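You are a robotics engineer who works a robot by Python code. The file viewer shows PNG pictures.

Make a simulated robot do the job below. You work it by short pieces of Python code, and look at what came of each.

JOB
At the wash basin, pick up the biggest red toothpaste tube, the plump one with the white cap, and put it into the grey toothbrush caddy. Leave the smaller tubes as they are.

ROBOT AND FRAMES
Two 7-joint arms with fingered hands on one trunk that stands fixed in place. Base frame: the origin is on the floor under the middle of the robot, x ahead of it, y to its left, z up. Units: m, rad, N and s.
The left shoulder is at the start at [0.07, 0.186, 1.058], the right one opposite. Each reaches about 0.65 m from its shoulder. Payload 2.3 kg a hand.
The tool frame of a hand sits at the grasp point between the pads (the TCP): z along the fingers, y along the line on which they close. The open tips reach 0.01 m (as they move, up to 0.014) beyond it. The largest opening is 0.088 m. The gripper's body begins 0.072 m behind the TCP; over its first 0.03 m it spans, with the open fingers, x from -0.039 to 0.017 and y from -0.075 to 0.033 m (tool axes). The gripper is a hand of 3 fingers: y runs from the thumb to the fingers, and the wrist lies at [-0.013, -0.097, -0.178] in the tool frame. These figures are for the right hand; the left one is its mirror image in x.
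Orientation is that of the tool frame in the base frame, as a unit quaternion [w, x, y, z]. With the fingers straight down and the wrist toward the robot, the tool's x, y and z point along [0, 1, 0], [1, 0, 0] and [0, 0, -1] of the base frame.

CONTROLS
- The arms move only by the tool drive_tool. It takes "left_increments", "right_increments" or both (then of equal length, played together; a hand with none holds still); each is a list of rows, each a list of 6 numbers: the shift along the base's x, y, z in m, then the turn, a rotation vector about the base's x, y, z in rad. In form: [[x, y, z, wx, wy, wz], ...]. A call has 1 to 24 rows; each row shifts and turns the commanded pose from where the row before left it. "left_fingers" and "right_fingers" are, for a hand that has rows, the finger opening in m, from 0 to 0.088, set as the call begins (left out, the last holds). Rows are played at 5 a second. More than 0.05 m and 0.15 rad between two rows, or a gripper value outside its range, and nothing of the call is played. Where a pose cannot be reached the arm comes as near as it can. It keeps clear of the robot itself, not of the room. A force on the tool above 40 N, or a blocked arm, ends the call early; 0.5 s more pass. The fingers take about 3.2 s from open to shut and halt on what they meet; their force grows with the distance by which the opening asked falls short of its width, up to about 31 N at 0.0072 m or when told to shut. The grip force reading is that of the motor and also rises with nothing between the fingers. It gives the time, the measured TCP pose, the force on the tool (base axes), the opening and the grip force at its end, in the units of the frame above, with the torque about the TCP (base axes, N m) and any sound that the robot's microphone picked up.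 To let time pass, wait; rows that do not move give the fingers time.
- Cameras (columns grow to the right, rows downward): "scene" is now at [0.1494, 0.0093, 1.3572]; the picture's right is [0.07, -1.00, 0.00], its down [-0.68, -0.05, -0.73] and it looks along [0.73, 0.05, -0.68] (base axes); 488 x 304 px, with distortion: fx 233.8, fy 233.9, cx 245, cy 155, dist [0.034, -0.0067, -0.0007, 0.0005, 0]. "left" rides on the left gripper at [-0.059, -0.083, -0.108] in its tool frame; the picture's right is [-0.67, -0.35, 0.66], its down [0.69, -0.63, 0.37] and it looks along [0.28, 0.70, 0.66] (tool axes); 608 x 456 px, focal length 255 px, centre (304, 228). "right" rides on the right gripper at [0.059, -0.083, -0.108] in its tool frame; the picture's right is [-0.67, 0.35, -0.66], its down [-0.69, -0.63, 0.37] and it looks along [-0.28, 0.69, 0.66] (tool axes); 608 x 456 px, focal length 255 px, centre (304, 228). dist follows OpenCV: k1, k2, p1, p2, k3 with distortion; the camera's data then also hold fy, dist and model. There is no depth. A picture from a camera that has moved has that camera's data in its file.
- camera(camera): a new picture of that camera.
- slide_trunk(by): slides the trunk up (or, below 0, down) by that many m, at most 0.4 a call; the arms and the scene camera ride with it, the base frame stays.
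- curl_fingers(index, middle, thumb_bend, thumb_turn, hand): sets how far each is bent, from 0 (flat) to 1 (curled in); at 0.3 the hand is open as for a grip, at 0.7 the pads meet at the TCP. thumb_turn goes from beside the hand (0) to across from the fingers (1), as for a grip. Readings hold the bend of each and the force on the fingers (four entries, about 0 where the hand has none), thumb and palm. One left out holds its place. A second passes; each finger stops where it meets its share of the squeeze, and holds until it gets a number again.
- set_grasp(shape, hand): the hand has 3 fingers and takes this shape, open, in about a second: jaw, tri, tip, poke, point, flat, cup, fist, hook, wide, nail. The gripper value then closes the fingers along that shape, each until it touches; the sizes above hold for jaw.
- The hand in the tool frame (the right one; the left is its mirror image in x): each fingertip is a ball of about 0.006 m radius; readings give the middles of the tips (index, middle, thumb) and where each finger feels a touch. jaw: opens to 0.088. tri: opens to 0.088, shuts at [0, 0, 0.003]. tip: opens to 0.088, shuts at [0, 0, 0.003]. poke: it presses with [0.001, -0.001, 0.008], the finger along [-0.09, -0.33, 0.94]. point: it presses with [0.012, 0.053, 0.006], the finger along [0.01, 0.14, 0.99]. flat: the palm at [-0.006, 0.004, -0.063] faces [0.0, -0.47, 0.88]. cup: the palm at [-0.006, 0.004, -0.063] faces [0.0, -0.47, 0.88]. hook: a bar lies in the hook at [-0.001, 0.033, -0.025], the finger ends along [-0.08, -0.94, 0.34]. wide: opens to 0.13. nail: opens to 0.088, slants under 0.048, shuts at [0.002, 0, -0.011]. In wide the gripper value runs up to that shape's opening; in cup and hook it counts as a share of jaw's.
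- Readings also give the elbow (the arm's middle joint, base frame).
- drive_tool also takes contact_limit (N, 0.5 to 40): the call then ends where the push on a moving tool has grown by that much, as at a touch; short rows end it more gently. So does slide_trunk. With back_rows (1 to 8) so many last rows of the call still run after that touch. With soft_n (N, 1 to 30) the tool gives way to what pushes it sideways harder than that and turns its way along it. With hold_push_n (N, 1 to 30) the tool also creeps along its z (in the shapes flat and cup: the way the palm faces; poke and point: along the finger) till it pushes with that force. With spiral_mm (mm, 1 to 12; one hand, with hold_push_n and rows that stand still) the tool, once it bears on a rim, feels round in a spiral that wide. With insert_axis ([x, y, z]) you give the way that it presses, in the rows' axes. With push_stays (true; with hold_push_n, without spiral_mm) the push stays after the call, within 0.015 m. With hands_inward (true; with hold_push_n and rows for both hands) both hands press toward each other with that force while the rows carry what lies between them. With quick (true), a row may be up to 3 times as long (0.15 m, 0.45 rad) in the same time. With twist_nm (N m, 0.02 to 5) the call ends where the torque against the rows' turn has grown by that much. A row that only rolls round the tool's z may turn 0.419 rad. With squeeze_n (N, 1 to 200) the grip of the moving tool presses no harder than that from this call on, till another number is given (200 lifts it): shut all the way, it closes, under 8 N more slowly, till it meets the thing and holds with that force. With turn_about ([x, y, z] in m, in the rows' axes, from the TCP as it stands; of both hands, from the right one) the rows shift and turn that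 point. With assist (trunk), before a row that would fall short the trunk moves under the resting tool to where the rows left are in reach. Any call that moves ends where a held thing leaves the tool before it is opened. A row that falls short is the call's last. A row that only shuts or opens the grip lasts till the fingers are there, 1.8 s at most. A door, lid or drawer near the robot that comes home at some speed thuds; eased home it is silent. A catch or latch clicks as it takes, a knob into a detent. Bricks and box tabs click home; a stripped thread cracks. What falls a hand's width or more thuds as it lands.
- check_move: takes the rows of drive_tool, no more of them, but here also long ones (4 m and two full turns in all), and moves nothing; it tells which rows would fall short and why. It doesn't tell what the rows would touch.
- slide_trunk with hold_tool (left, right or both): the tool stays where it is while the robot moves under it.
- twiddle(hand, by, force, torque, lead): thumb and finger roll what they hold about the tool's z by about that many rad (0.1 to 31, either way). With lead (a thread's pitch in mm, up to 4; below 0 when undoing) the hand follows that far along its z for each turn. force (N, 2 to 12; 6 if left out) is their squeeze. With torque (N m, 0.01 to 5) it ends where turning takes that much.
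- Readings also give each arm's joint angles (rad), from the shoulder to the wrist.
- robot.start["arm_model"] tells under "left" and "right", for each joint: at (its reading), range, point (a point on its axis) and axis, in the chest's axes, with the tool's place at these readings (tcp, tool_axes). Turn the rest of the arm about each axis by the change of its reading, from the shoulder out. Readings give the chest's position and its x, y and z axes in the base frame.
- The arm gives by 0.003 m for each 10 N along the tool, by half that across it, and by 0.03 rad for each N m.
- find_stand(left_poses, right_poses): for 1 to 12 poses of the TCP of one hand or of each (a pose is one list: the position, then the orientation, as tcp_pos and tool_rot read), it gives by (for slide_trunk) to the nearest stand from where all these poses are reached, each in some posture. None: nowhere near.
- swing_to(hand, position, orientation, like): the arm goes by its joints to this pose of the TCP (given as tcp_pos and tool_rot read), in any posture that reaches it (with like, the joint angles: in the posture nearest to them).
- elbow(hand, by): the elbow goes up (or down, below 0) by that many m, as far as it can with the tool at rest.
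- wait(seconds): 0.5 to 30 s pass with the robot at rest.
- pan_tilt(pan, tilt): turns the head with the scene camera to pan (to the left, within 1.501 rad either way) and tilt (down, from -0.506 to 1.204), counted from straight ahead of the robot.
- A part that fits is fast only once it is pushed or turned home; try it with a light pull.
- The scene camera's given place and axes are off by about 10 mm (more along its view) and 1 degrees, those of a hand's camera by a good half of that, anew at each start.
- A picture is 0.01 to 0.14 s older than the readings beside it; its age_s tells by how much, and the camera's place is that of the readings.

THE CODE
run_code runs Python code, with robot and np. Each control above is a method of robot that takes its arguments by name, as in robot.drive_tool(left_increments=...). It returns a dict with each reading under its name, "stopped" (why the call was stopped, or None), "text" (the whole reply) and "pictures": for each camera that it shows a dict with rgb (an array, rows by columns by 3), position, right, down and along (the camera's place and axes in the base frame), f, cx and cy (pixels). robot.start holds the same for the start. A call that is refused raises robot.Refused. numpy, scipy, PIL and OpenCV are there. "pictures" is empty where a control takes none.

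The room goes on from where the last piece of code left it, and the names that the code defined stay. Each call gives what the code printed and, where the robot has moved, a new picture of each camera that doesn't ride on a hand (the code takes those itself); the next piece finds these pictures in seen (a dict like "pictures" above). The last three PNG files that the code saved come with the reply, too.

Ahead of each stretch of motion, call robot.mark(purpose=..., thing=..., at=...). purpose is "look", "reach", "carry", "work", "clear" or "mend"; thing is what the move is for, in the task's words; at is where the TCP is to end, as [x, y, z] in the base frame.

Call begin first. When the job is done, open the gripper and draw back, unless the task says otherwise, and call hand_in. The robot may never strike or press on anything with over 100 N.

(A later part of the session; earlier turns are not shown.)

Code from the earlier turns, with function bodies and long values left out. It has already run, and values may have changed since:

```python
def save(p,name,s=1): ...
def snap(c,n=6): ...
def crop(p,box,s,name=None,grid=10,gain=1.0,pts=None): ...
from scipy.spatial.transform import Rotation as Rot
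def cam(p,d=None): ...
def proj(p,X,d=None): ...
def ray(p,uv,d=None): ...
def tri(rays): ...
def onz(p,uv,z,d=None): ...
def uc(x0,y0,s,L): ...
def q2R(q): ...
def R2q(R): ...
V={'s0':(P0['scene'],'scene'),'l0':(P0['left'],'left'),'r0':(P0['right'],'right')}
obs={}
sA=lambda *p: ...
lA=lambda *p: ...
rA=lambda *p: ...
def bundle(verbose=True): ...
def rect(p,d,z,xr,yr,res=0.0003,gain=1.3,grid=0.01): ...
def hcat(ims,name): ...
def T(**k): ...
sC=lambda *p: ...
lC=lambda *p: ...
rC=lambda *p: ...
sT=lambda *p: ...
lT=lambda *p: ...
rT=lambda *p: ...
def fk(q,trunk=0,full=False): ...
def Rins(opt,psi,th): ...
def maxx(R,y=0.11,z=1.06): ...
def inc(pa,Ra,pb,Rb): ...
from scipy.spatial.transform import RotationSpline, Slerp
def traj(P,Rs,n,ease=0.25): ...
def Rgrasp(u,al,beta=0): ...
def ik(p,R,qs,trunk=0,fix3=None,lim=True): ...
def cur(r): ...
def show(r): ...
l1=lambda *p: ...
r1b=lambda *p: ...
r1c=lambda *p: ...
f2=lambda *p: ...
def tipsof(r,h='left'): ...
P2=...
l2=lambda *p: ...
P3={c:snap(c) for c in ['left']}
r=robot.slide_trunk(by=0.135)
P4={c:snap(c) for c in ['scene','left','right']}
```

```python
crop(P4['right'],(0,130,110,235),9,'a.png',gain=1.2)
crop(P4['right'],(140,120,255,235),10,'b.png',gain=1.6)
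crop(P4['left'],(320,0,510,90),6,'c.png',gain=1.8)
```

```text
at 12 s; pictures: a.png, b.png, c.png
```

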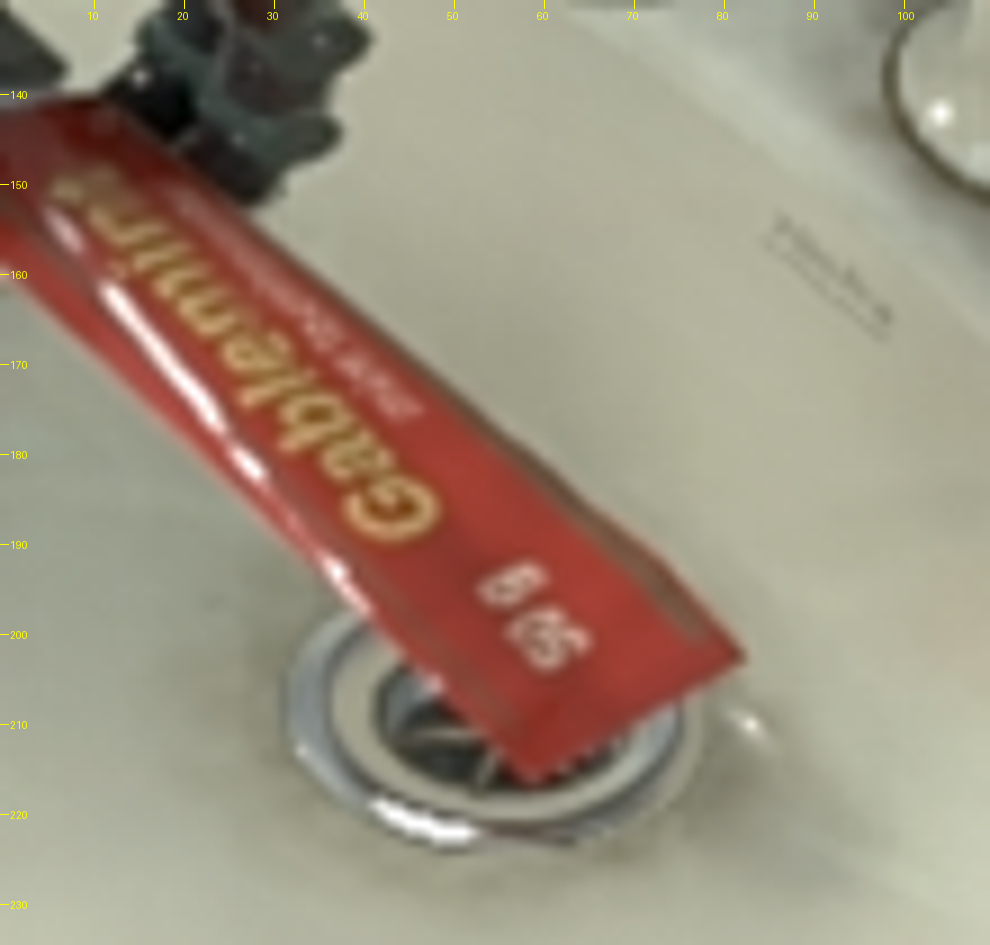

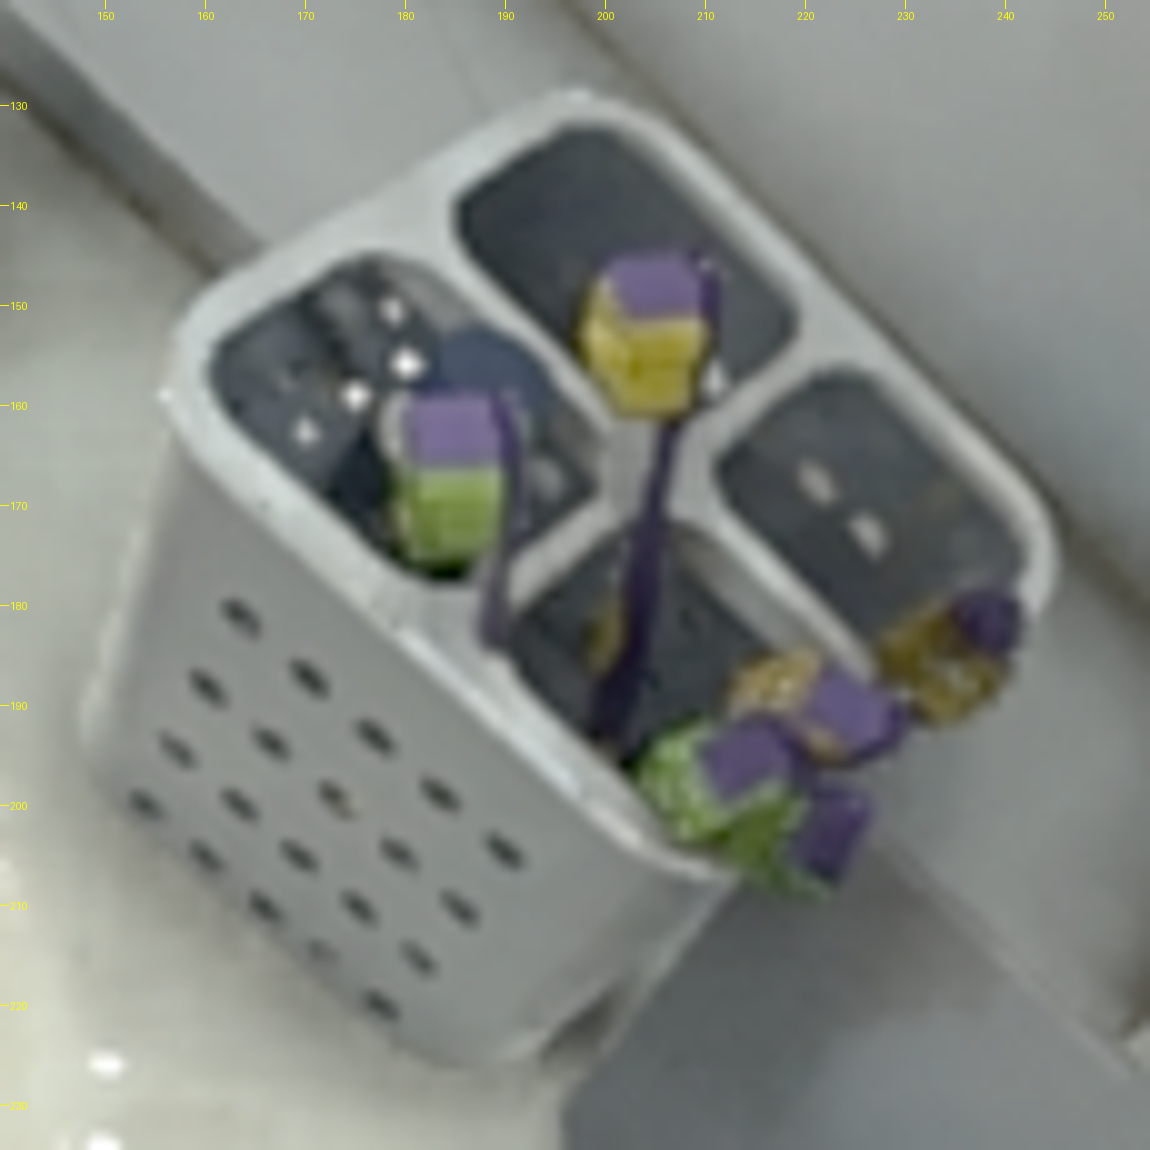

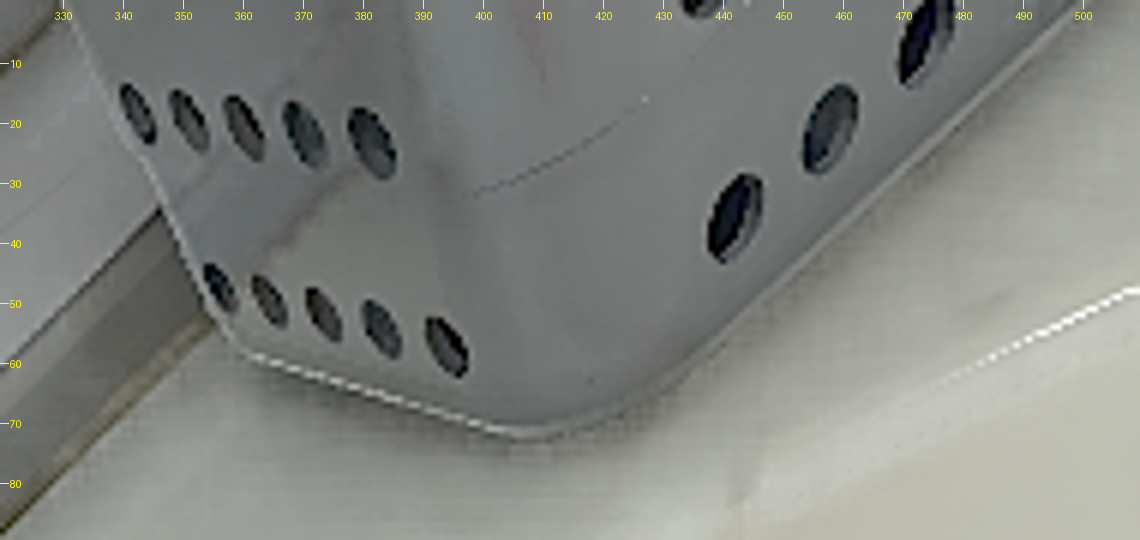

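```python
V.update({'l4':(P4['left'],'left'),'r4':(P4['right'],'right'),'s4':(P4['scene'],'scene')})
r4a=lambda *p:uc(0,130,9,[p])[0]; r4b=lambda *p:uc(140,120,10,[p])[0]; l4c=lambda *p:uc(320,0,6,[p])[0]
H=[(240,616),(309,678),(375,738),(441,795),(505,852),(207,687),(271,744),(335,800),(398,854),(461,909),(176,750),(238,804),(299,857),(359,907),(420,960),(145,804),(206,857),(264,908),None,(379,1005)]
for i,h in enumerate(H):
    if h: obs['h%d'%i]['r4']=r4b(*h)
obs['h15']['l4']=l4c(735,218);obs['h16']['l4']=l4c(831,129)
obs['ulL'].update(l4=l2(339,282),r4=r4a(764,236));obs['ulR'].update(l4=l2(436,197),r4=r4a(886,341))
obs['tf4']={'l4':l2(836,171),'r4':r4a(748,659)};obs['tn4']={'l4':l2(1105,271),'r4':r4a(532,783)}
obs['t4']={'l4':l2(297,577),'r4':r4a(84,185)}
D,X=bundle(False);print(D)
p,R=cur(r)
tf,tn,tt=[(X[k]-p)@R for k in ['tf4','tn4','t4']];print(tf,tn,tt,np.linalg.norm(tf-tn))
tc=(tf+tn)/2;g=np.array([0,0,0.001]);u=(g-tc)/np.linalg.norm(g-tc);print('axis in tool',u,np.degrees(np.arctan2(-u[2],u[0])))
print([X[k] for k in['h0','h4','h15','h19']])
print('yellow tip',T(r1=r1c(795,175),r4=r4b(707,262),r0=rC(725,200),l0=lC(295,328)))
print('yellow corner',T(r1=r1c(710,172),r4=r4b(628,255),r0=rC(638,198)))
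print('green tip',T(r1=r1c(622,262),r4=r4b(503,397),l0=lC(452,410)))
hcat([rect(V[v][0],D[V[v][1]],0.996,(0.61,0.75),(0.01,0.15)) for v in ['r1','r4','l0']],'a.png')
# tap arch on its plane y=0.227
for uv in [(90,225),(120,150),(180,108),(240,97),(280,115),(295,150)]:
    t,v=ray(P4['right'],f2(*uv),D['right']);print(t+v*(0.227-t[1])/v[1])
```

```text
{'scene': array([ 0.0001, -0.0081, -0.0106, -0.0003,  0.0174, -0.0001]), 'left': array([-0.0053, -0.0029,  0.0027,  0.007 ,  0.0051, -0.0046]), 'right': array([-0.0008, -0.0068, -0.0064, -0.0039, -0.0002, -0.0038])}
[-0.097   0.0212  0.0361] [-0.1016 -0.0189  0.0284] [-0.0087 -0.0017 -0.0115] 0.04101775600954677
axis in tool [ 0.9538 -0.0112 -0.3001] 17.467199051968244
[array([0.6328, 0.1065, 0.9553]), array([0.6333, 0.0538, 0.9554]), array([0.6415, 0.1062, 0.8749]), array([0.6421, 0.0536, 0.874 ])]
yellow tip (array([0.6684, 0.0902, 1.0509]), [0.0009, 0.0015, 0.001, 0.0017])
yellow corner (array([0.6719, 0.1007, 1.0378]), [0.0005, 0.0003, 0.0007])
green tip (array([0.6233, 0.0906, 1.0495]), [0.0001, 0.0025, 0.0025])
[0.5618 0.227  1.0101]
[0.5775 0.227  1.0616]
[0.6088 0.227  1.0823]
[0.6464 0.227  1.0829]
[0.6817 0.227  1.0623]
[0.7064 0.227  1.0247]
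at 12 s; pictures: a.png
```

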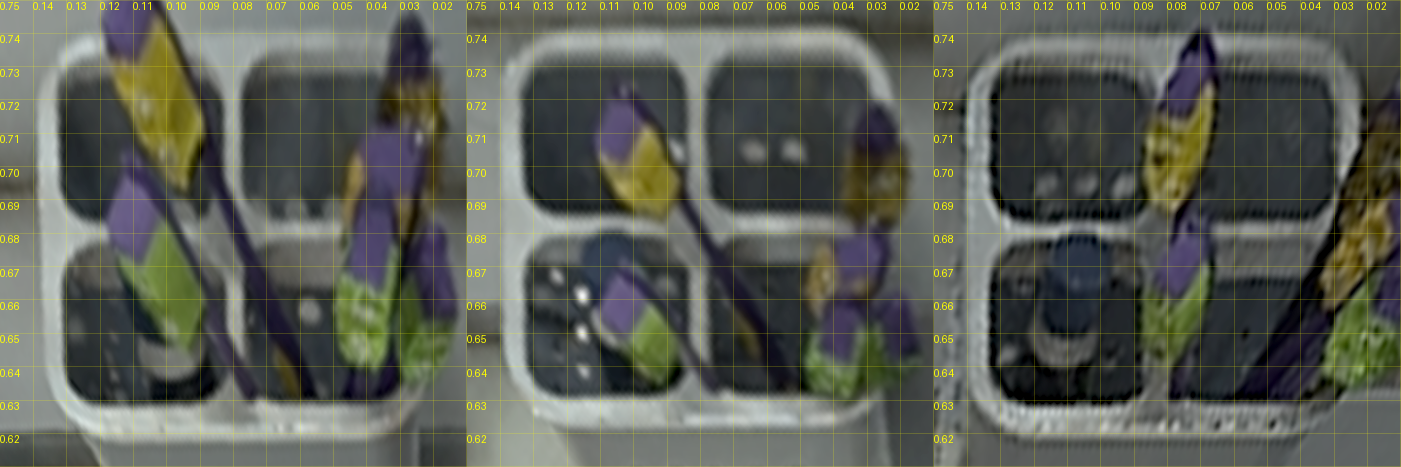

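```python
def seg(a,b,ra,rb,n=6): return [np.r_[np.array(a)+(np.array(b)-np.array(a))*t,ra+(rb-ra)*t] for t in np.linspace(0,1,n)]
def handmodel(w=0.0175):
  return {'thumb':seg([0,-w,0.002],[0,-0.02-w/2,-0.035],0.007,0.009)+seg([0,-0.028,-0.035],[0,-0.03,-0.08],0.01,0.02),
 'fingers':seg([-0.005,w,0.003],[-0.011,0.025+w/3,-0.045],0.007,0.009)+seg([0.009,w,0.003],[0.014,0.025+w/3,-0.045],0.007,0.009),
 'palm':seg([-0.005,0.02,-0.06],[0.002,-0.035,-0.10],0.015,0.021)+seg([0.012,0.02,-0.06],[0.02,-0.035,-0.10],0.015,0.021),
 'wrist':seg([0.013,-0.05,-0.115],[0.013,-0.097,-0.178],0.033,0.04),
 'cam':seg([-0.059,-0.083,-0.108],[-0.01,-0.07,-0.12],0.024,0.012)}
def tubemodel(): return {'tube':seg([0,0,0.001],tf,0.0135,0.002,10)+seg([0,0,0.001],tn,0.0135,0.002,10)+seg([0,0,0.001],tc,0.0135,0.002,10)+seg([0,0,0],u*0.025,0.0135,0.0135,3)}
OB={'tap':seg([0.58,0.227,0.99],[0.58,0.227,1.015],0.017,0.017,3)+[np.r_[0.635-0.055*np.cos(a),0.227,1.015+0.055*np.sin(a),0.017] for a in np.linspace(0,np.pi,14)]+seg([0.69,0.227,1.015],[0.69,0.227,0.86],0.017,0.022,10),
 'yellow':seg([0.668,0.094,1.043],[0.667,0.085,1.02],0.01,0.01,4),'green':seg([0.622,0.094,1.041],[0.626,0.085,1.02],0.01,0.01,4),
 'rbrush':seg([0.676,0.025,1.028],[0.62,0.03,1.033],0.013,0.016,6),'blue':[np.r_[0.663,0.106,0.998,0.011]],
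 'caddy':seg([0.622,0.139,0.993],[0.738,0.139,0.993],.003,.003,20)+seg([0.622,0.139,0.993],[0.622,0.022,0.993],.003,.003,20)+seg([0.681,0.139,0.993],[0.681,0.022,0.993],.003,.003,30)+seg([0.733,0.139,0.993],[0.733,0.022,0.993],.003,.003,30)+seg([0.622,0.082,0.993],[0.738,0.082,0.993],.003,.003,30),
 'rim':[np.r_[0.505+0.155*np.cos(a),0.228+0.205*np.sin(a),0.85,0.012] for a in np.linspace(0,6.28,60)],
 'righthand':seg([0.52,-0.043,1.235],[0.42,-0.043,1.235],0.02,0.02)+seg([0.47,-0.043,1.29],[0.383,0.016,1.34],0.04,0.03)}
def clear(pp,rr,M):
    out={}
    for on,o in OB.items():
        o=np.array(o);best=(9,)
        for i,(p,R) in enumerate(zip(pp,rr)):
            for mn,m in M.items():
                m=np.array(m);c=m[:,:3]@R.T+p
                d=(np.linalg.norm(c[:,None]-o[None,:,:3],axis=2)-m[:,3:]-o[None,:,3]).min()
                if d<best[0]:best=(round(float(d),3),mn,i)
        out[on]=best
    return out
p,R=cur(r)
Ri=Rins(1,21,12); sl=Slerp([0,1],Rot.from_matrix([R,Ri]))
print('tail offset',Ri@tc,Ri@tf,Ri@tn)
hov=np.array([0.707,0.1095,1.014])-Ri@tc;print(hov)
rows,pp,rr=traj([p,[0.505,0.215,0.96],[0.52,0.15,1.08],[0.60,0.135,1.15],[0.672,0.124,1.15],hov],[R,sl(0.3).as_matrix(),sl(0.75).as_matrix(),sl(0.97).as_matrix(),Ri,Ri],22,ease=0.28)
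print(clear(pp,rr,{**handmodel(),**tubemodel()}))
print(robot.check_move(left_increments=rows+[[0.004,0,-0.06,0,0,0]])['text'])
for dz in [0.05,0.06,0.07]: print(dz,clear([hov+[0.004,0,-dz]],[Ri],{**handmodel(),**tubemodel()}))
print(pp)
```

```text
tail offset [ 0.0106  0.0028 -0.1038] [ 0.0217 -0.0144 -0.1024] [-0.0005  0.02   -0.1053]
[0.6964 0.1067 1.1178]
max step 0.041 0.155
{'tap': (0.018, 'palm', 4), 'yellow': (0.011, 'tube', 18), 'green': (0.016, 'tube', 16), 'rbrush': (0.063, 'tube', 22), 'blue': (0.029, 'tube', 22), 'caddy': (0.018, 'tube', 22), 'rim': (0.063, 'fingers', 0), 'righthand': (0.119, 'palm', 16)}
every row is in reach
left fingertips at the last pose, as now bent (base frame): [[0.708, 0.09, 1.053], [0.71, 0.093, 1.067], [0.695, 0.124, 1.058]]
0.05 {'tap': (0.047, 'cam', 0), 'yellow': (0.016, 'fingers', 0), 'green': (0.015, 'palm', 0), 'rbrush': (0.029, 'fingers', 0), 'blue': (0.023, 'tube', 0), 'caddy': (0.007, 'tube', 0), 'rim': (0.112, 'tube', 0), 'righthand': (0.153, 'wrist', 0)}
0.06 {'tap': (0.047, 'cam', 0), 'yellow': (0.011, 'fingers', 0), 'green': (0.005, 'palm', 0), 'rbrush': (0.022, 'fingers', 0), 'blue': (0.021, 'tube', 0), 'caddy': (0.007, 'tube', 0), 'rim': (0.103, 'tube', 0), 'righthand': (0.159, 'wrist', 0)}
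0.07 {'tap': (0.046, 'cam', 0), 'yellow': (0.008, 'fingers', 0), 'green': (-0.004, 'palm', 0), 'rbrush': (0.017, 'palm', 0), 'blue': (0.02, 'tube', 0), 'caddy': (0.007, 'tube', 0), 'rim': (0.094, 'tube', 0), 'righthand': (0.165, 'wrist', 0)}
[[0.5524 0.2755 0.8708]
 [0.551  0.2742 0.8726]
 [0.5468 0.2702 0.8782]
 [0.5399 0.2636 0.8873]
 [0.5307 0.2546 0.9   ]
 [0.5201 0.2434 0.9161]
 [0.5103 0.2305 0.9354]
 [0.5051 0.2171 0.9565]
 [0.5053 0.2046 0.9768]
 [0.5063 0.1923 0.9961]
 [0.5082 0.1806 1.015 ]
 [0.5108 0.1697 1.0338]
 [0.5143 0.1601 1.0532]
 [0.5185 0.1521 1.0736]
 [0.5288 0.146  1.0984]
 [0.5553 0.1414 1.1288]
 [0.5896 0.1367 1.1486]
 [0.6254 0.1317 1.15  ]
 [0.6604 0.1268 1.15  ]
 [0.6796 0.1208 1.1468]
 [0.6899 0.1135 1.1326]
 [0.6949 0.1084 1.1215]
 [0.6964 0.1067 1.1178]]
at 12 s; pictures: scene
```

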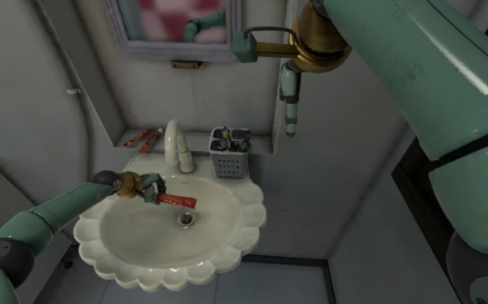

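```python
Ri=Rot.from_rotvec([np.radians(-2),0,0]).as_matrix()@Rins(1,21,12); sl=Slerp([0,1],Rot.from_matrix([R,Ri]))
hov=np.array([0.707,0.1095,1.014])-Ri@tc;print(hov)
rows,pp,rr=traj([p,[0.495,0.225,0.945],[0.515,0.155,1.08],[0.60,0.14,1.16],[0.674,0.131,1.158],hov],[R,sl(0.28).as_matrix(),sl(0.75).as_matrix(),sl(0.97).as_matrix(),Ri,Ri],24,ease=0.25)
print(clear(pp,rr,{**handmodel(),**tubemodel()}))
c=robot.check_move(left_increments=rows)['text'];print(c)
if c.startswith('every'):
    robot.mark(purpose='carry',thing='biggest red toothpaste tube',at=[0.70,0.11,1.06])
    r=robot.drive_tool(left_increments=rows);show(r)
    P5={c:snap(c) for c in ['scene','left','right']}; r5=r
    crop(P5['left'],(0,0,608,456),2,'left.png',gain=1.5,grid=50);save(P5['right'],'right.png',2)
```

```text
[0.6964 0.1103 1.1179]
max step 0.041 0.136
{'tap': (0.026, 'palm', 4), 'yellow': (0.015, 'tube', 19), 'green': (0.018, 'tube', 18), 'rbrush': (0.064, 'tube', 24), 'blue': (0.028, 'tube', 24), 'caddy': (0.018, 'tube', 24), 'rim': (0.063, 'fingers', 0), 'righthand': (0.122, 'palm', 18)}
every row is in reach
left fingertips at the last pose, as now bent (base frame): [[0.704, 0.094, 1.114], [0.706, 0.097, 1.128], [0.691, 0.128, 1.118]]
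stopped None
t 17.8
left_tcp_pos [0.6978, 0.1091, 1.1206]
left_tool_rot [-0.101, 0.766, 0.155, 0.615]
left_wrist_force [-0.4, -0.6, 0.9]
left_moment [-0.02, -0.01, -0.02]
left_gripper_width 0.0225
left_grasp_force 11.8
left_shape jaw
left_bend [0.6, 0.61, 0.59, 1.0]
left_finger forces [6.7, 4.7, 0.0, 0.0, 11.1, 0.0]
left_fingertips [[-0.0043, 0.0182, 0.0033], [0.009, 0.0164, 0.0029], [0.0001, -0.0175, 0.0016]]
left_touch [[-0.0054, 0.014, 0.0036], [0.0081, 0.0115, 0.0024], [0.0003, -0.0155, 0.0017]]
left_joint angles [1.929, 0.082, 0.663, 0.651, 0.487, 0.024, -2.545]
left_elbow [0.2919, 0.1886, 1.1884]
chest position [0.0062, 0.0013, 1.1237]
chest axes [[1.0, 0.0, -0.006], [0.0, 1.0, -0.0007], [0.006, 0.0007, 1.0]]
at 18 s; pictures: scene, left.png, right.png
```

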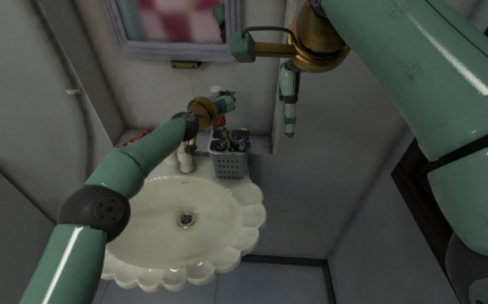

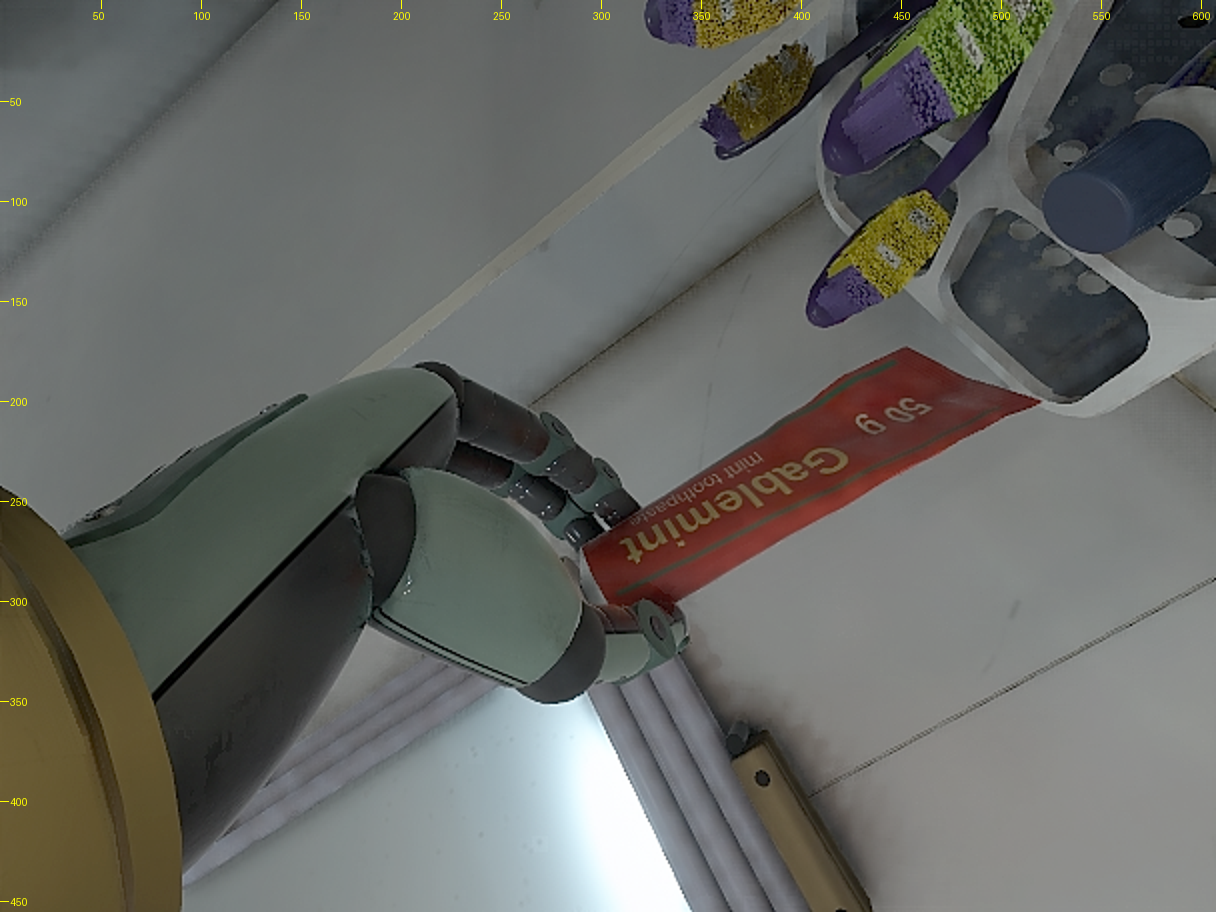

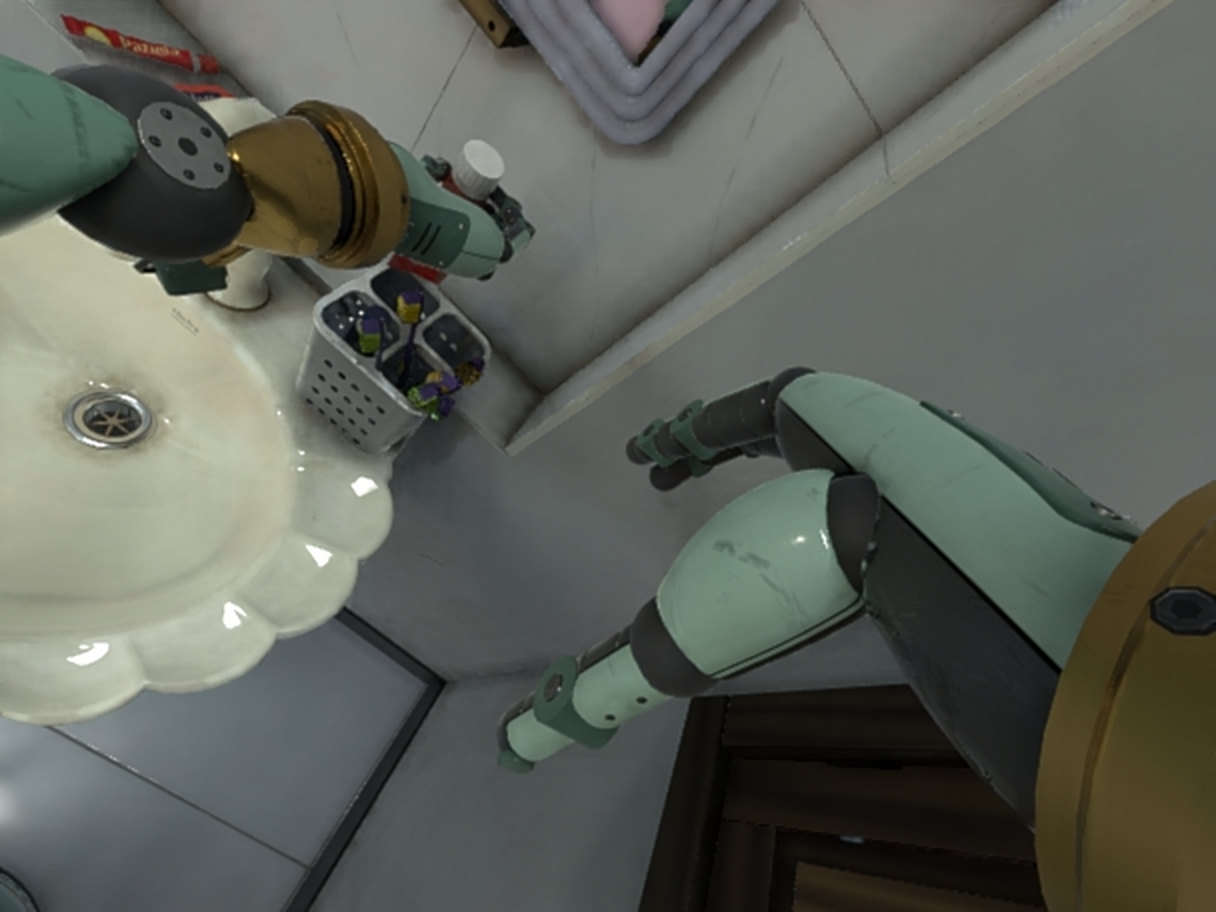

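```python
crop(P5['left'],(390,30,608,230),5,'a.png',gain=1.7)
crop(P5['right'],(150,60,275,215),8,'b.png',gain=1.5)
V.update({'l5':(P5['left'],'left'),'r5':(P5['right'],'right'),'s5':(P5['scene'],'scene')})
hcat([rect(V[v][0],D[V[v][1]],0.996,(0.65,0.75),(0.06,0.15),res=0.0002,gain=1.6) for v in ['l5','r4','r5']],'c.png')
```

```text
at 18 s; pictures: a.png, b.png, c.png
```

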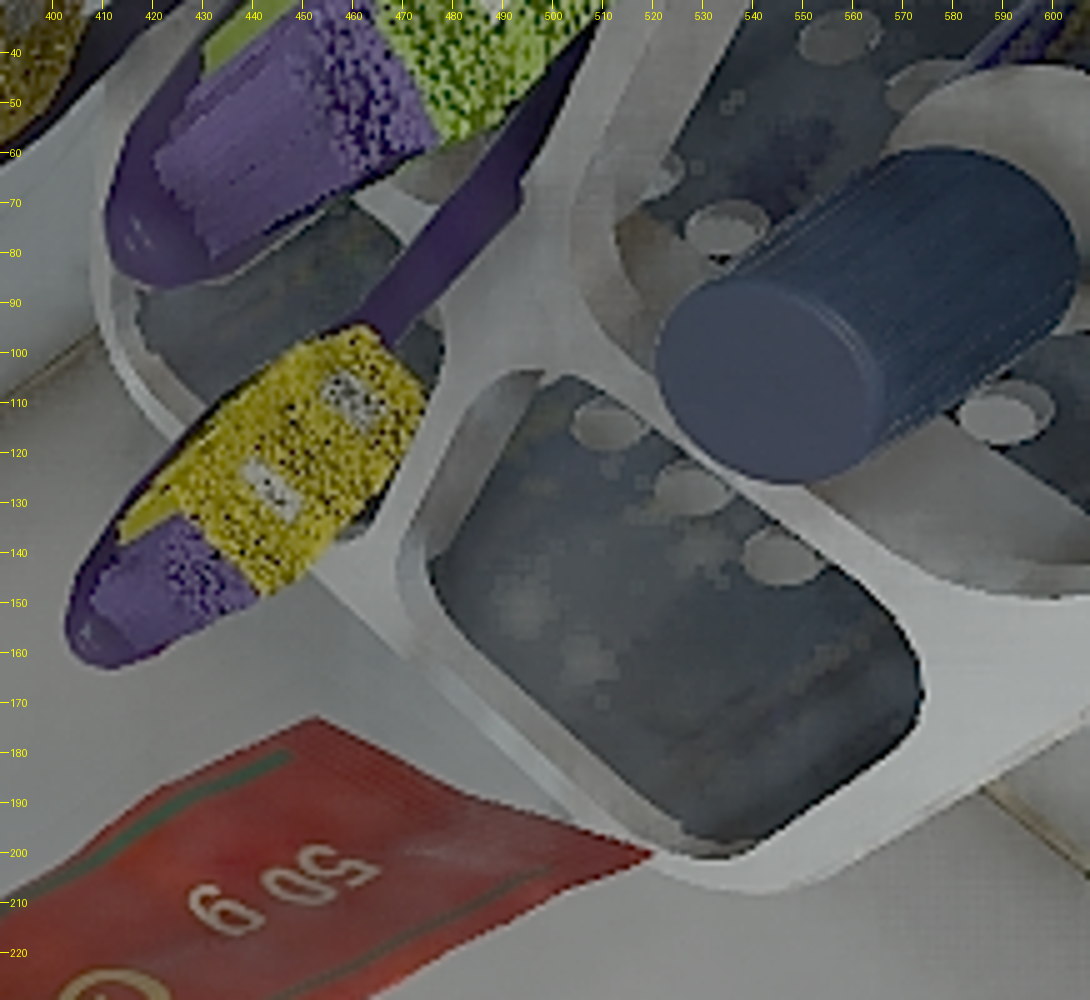

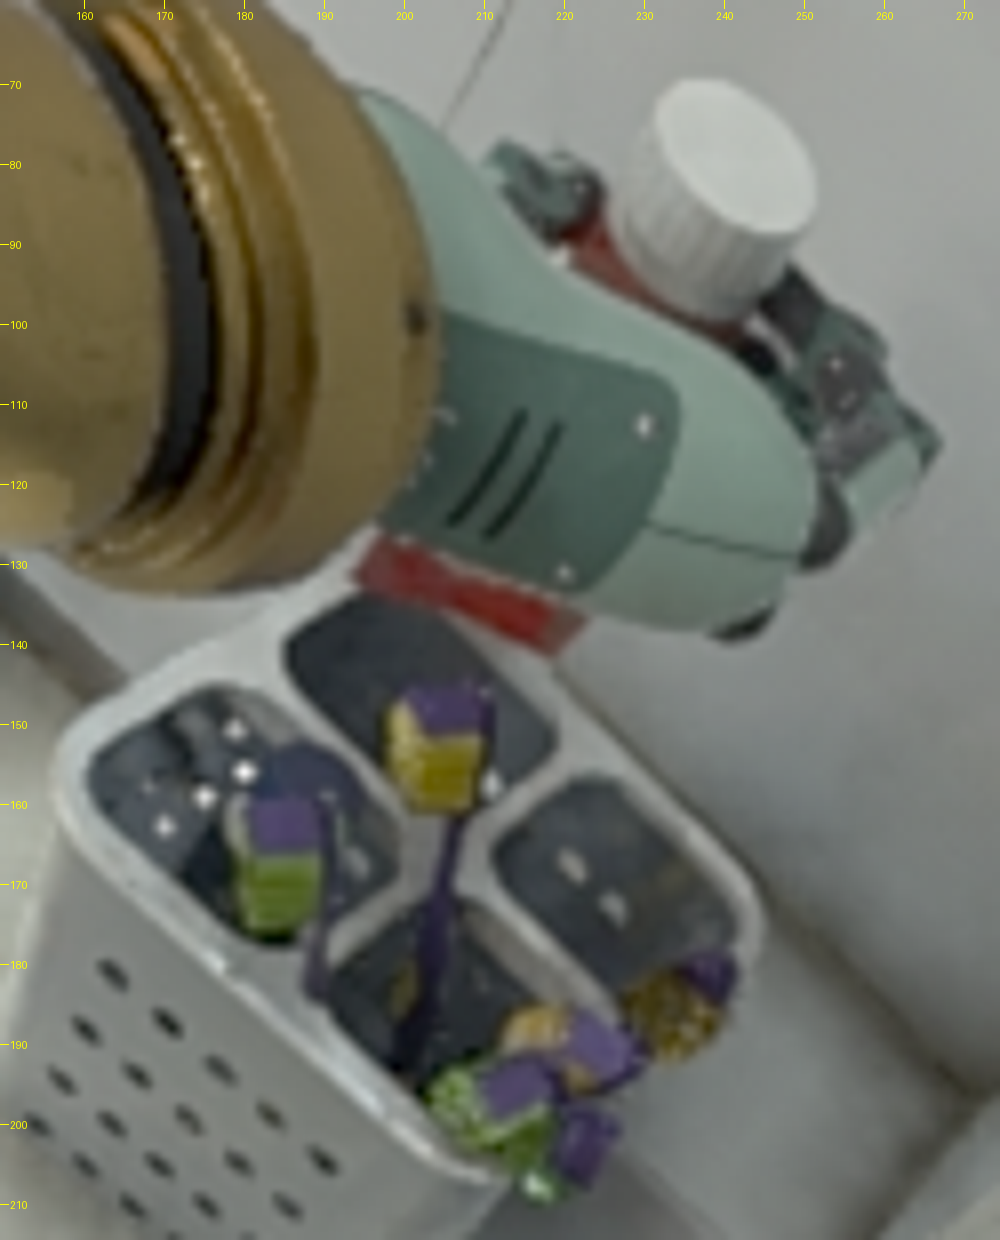

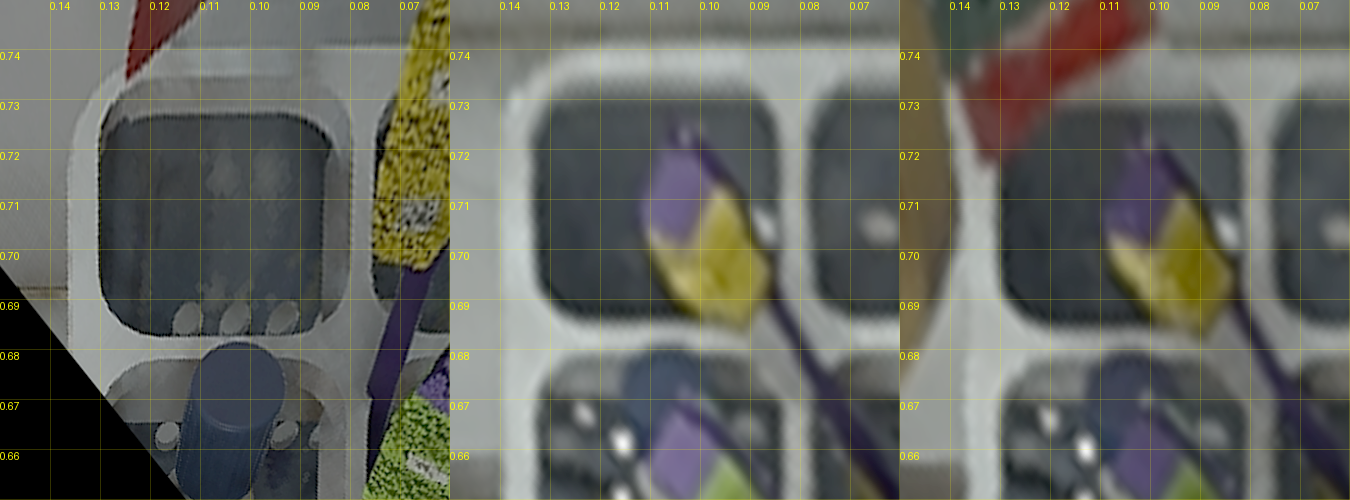

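```python
l5=lambda *p:uc(390,30,5,[p])[0]; r5c=lambda *p:uc(150,60,8,[p])[0]
A=T(l5=l5(316,716),r5=r5c(556,657));B=T(l5=l5(657,854),r5=r5c(350,583));print(A,B,np.linalg.norm(A[0]-B[0]))
p,R=cur(r);print(p+R@tf,p+R@tn)
print('cap top',onz(P5['right'],r5c(735,156),p[2]+0.033,D['right']))
print('yellow tip',T(l5=l5(82,650),r5=r5c(485,692)))
print('green tip',T(l5=l5(128,260),r5=r5c(325,797)))
print('blue',T(l5=l5(768,382),r5=r5c(315,785)))
print('rear right brush',T(l5=f2(718,153),r5=r5c(727,963)))
print(Rot.from_matrix(Ri@R.T).as_rotvec())
```

```text
(array([0.7213, 0.0927, 1.0181]), [0.001, 0.001]) (array([0.6988, 0.1272, 1.0141]), [0.0, 0.0]) 0.04143482548159788
[0.7194 0.0908 1.0188] [0.6971 0.125  1.0146]
cap top [0.6875 0.1086 1.1536]
yellow tip (array([0.6703, 0.0887, 1.0491]), [0.0, 0.0])
green tip (array([0.6264, 0.0891, 1.0479]), [0.0006, 0.0006])
blue (array([0.6683, 0.1035, 0.9986]), [0.0004, 0.0004])
rear right brush (array([0.6802, 0.0249, 1.0338]), [0.0003, 0.0003])
[ 0.0041 -0.0012 -0.0038]
at 18 s; pictures: none, as the robot has not moved
```

```python
p,R=cur(r)
end=np.array([0.699,0.1055,1.059])
robot.mark(purpose='carry',thing='biggest red toothpaste tube',at=end.tolist())
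rows,pp,rr=traj([p,[0.6972,0.1055,1.109],end],[R,R,R],9)
print(pp)
c=robot.check_move(left_increments=rows)['text'];print(c)
if c.startswith('every'):
    r=robot.drive_tool(left_increments=rows,contact_limit=2.5);show(r)
    P6={c:snap(c) for c in ['scene','left','right']}; r6=r
    crop(P6['left'],(0,0,608,456),2,'left.png',gain=1.6,grid=50)
    crop(P6['right'],(100,70,275,235),6,'b.png',gain=1.5)
    crop(P6['scene'],(170,90,270,190),9,'c.png',gain=1.5)
```

```text
max step 0.009 0.0
[[0.6978 0.1091 1.1206]
 [0.6977 0.1083 1.1187]
 [0.6973 0.1061 1.1129]
 [0.6972 0.1055 1.104 ]
 [0.6973 0.1055 1.095 ]
 [0.6974 0.1055 1.0859]
 [0.6977 0.1055 1.0767]
 [0.6983 0.1055 1.0674]
 [0.6988 0.1055 1.0611]
 [0.699  0.1055 1.059 ]]
every row is in reach
left fingertips at the last pose, as now bent (base frame): [[0.705, 0.09, 1.052], [0.707, 0.094, 1.066], [0.692, 0.124, 1.056]]
stopped None
t 21.0
left_tcp_pos [0.6999, 0.105, 1.0576]
left_tool_rot [-0.101, 0.766, 0.155, 0.615]
left_wrist_force [0.4, -0.5, 0.0]
left_moment [-0.02, 0.0, 0.04]
left_gripper_width 0.0217
left_grasp_force 11.9
left_shape jaw
left_bend [0.6, 0.62, 0.6, 1.0]
left_finger forces [7.1, 4.6, 0.1, 0.0, 11.5, 0.0]
left_fingertips [[-0.0043, 0.0182, 0.0033], [0.009, 0.0164, 0.0029], [0.0003, -0.0178, 0.0024]]
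left_touch [[-0.0046, 0.0138, 0.0032], [0.0089, 0.0121, 0.0026], [-0.001, -0.0154, 0.0023]]
left_joint angles [1.691, 0.161, 1.061, 0.667, 0.133, 0.143, -2.623]
left_elbow [0.2969, 0.2057, 1.14]
chest position [0.0065, 0.0013, 1.1237]
chest axes [[1.0, 0.0, -0.0064], [0.0, 1.0, -0.0007], [0.0064, 0.0007, 1.0]]
at 21 s; pictures: scene, left.png, b.png, c.png
```

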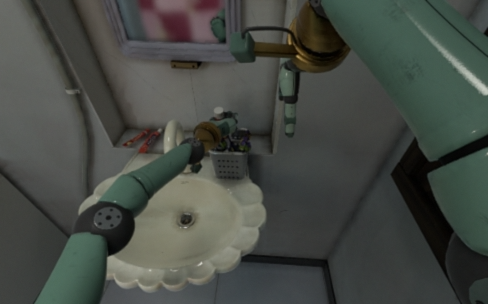

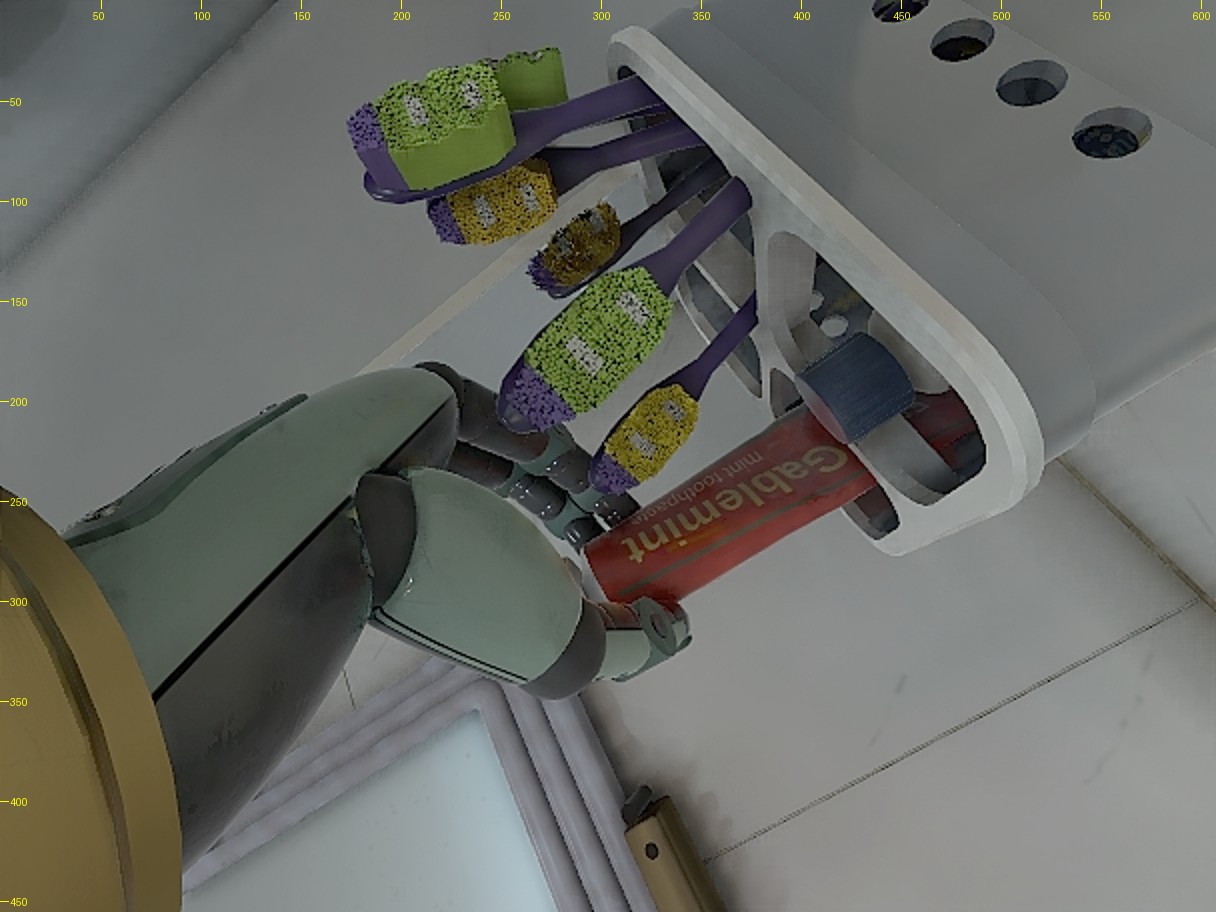

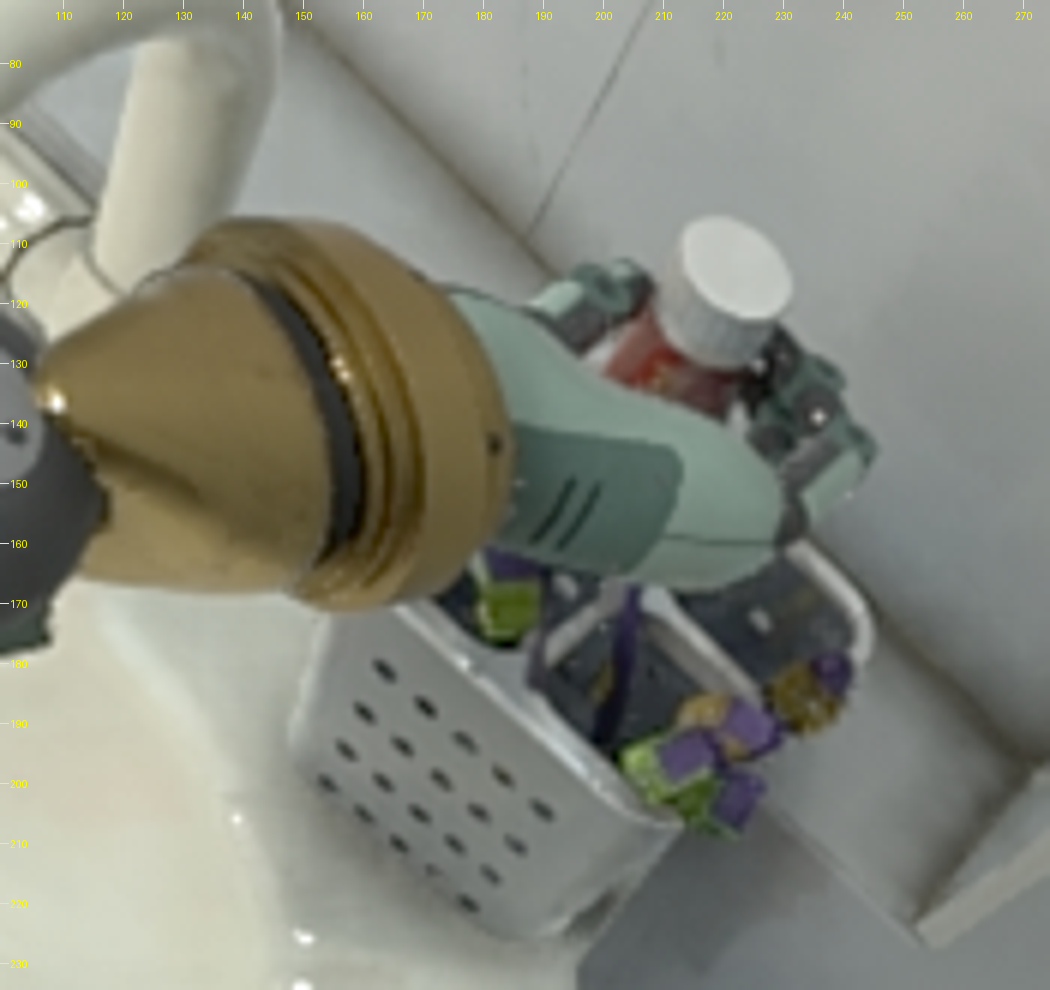

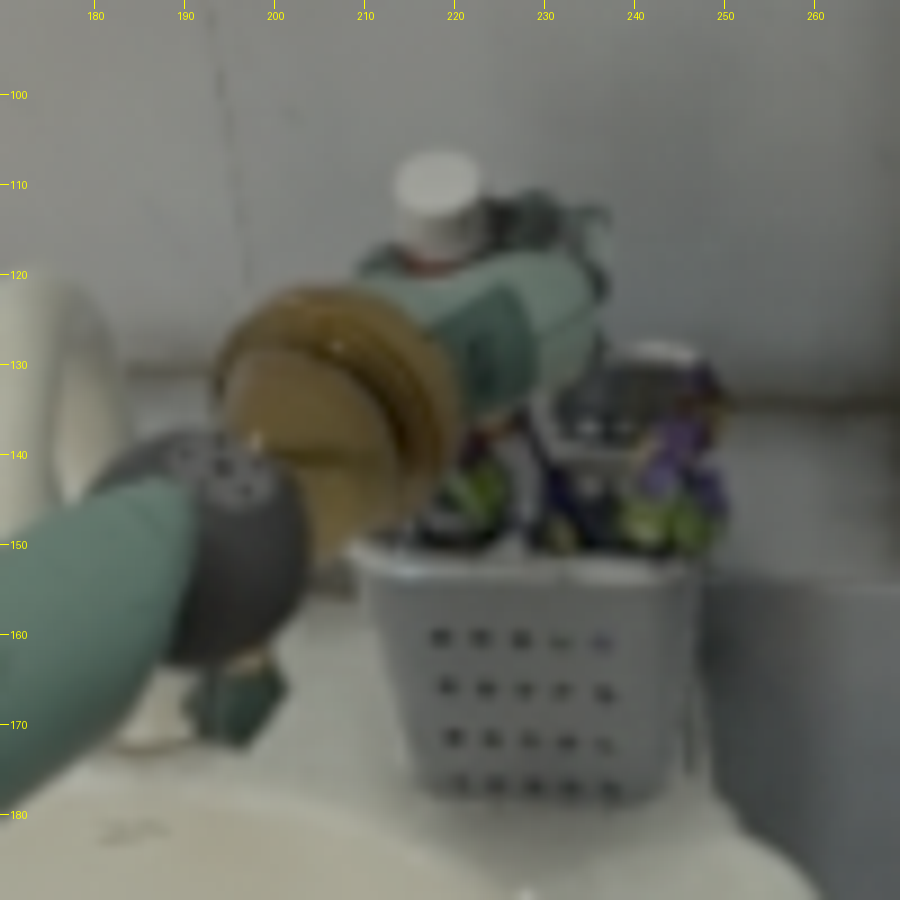

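```python
robot.mark(purpose='clear',thing='biggest red toothpaste tube',at=[0.52,0.17,1.16])
r=robot.drive_tool(left_increments=[[0]*6],left_fingers=0.042);print(r['text'])
P7={c:snap(c) for c in ['scene','left','right']}; r7=r
crop(P7['left'],(0,0,608,456),2,'left.png',gain=1.6,grid=50)
crop(P7['right'],(100,70,275,235),6,'b.png',gain=1.5)
```

```text
t: 22.6
left_tcp_pos: [0.6996, 0.105, 1.0579]
left_tool_rot: [-0.101, 0.766, 0.155, 0.615]
left_wrist_force: [-0.6, 0.6, 0.2]
left_mean force: [0.14, 0.1, -0.39]
left_moment: [0.01, -0.01, 0.01]
left_gripper_width: 0.0419
left_grasp_force: 0.0
left_shape: jaw
left_bend: [0.51, 0.51, 0.52, 1.0]
left_finger forces: [0.1, 0.0, 0.0, 0.0, 0.0, 0.0]
left_fingertips: [[-0.0058, 0.0278, 0.0033], [0.0093, 0.0269, 0.0023], [0.0002, -0.0287, 0.003]]
left_joint angles: [1.691, 0.161, 1.059, 0.667, 0.134, 0.141, -2.623]
left_elbow: [0.2969, 0.2057, 1.14]
right_tcp_pos: [0.4667, -0.0438, 1.2335]
right_tool_rot: [-0.001, 0.707, 0.707, -0.002]
right_wrist_force: [-0.7, 0.5, -0.8]
right_mean force: [-0.07, -0.06, -0.04]
right_moment: [0.03, 0.02, 0.0]
right_gripper_width: 0.0873
right_grasp_force: 0.1
right_shape: jaw
right_bend: [0.3, 0.3, 0.3, 0.97]
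right_finger forces: [0.0, 0.1, 0.0, 0.0, 0.1, 0.1]
right_fingertips: [[0.0049, 0.0491, 0.0022], [-0.0091, 0.0501, 0.0028], [0.0001, -0.0505, 0.0012]]
right_joint angles: [2.649, -0.161, 0.496, 0.674, -0.391, -1.374, 0.438]
right_elbow: [0.1948, -0.1423, 1.3112]
left joints allow a turn about the tool's z of: [0.0, 0.0]
trunk travel left (down, up): [-0.681, 0.159]
chest position: [0.0062, 0.0013, 1.1237]
chest axes: [[1.0, 0.0, -0.0061], [0.0, 1.0, -0.0007], [0.0061, 0.0007, 1.0]]
head pan, tilt: [0.072, 0.747]
at 23 s; pictures: scene, left.png, b.png
```

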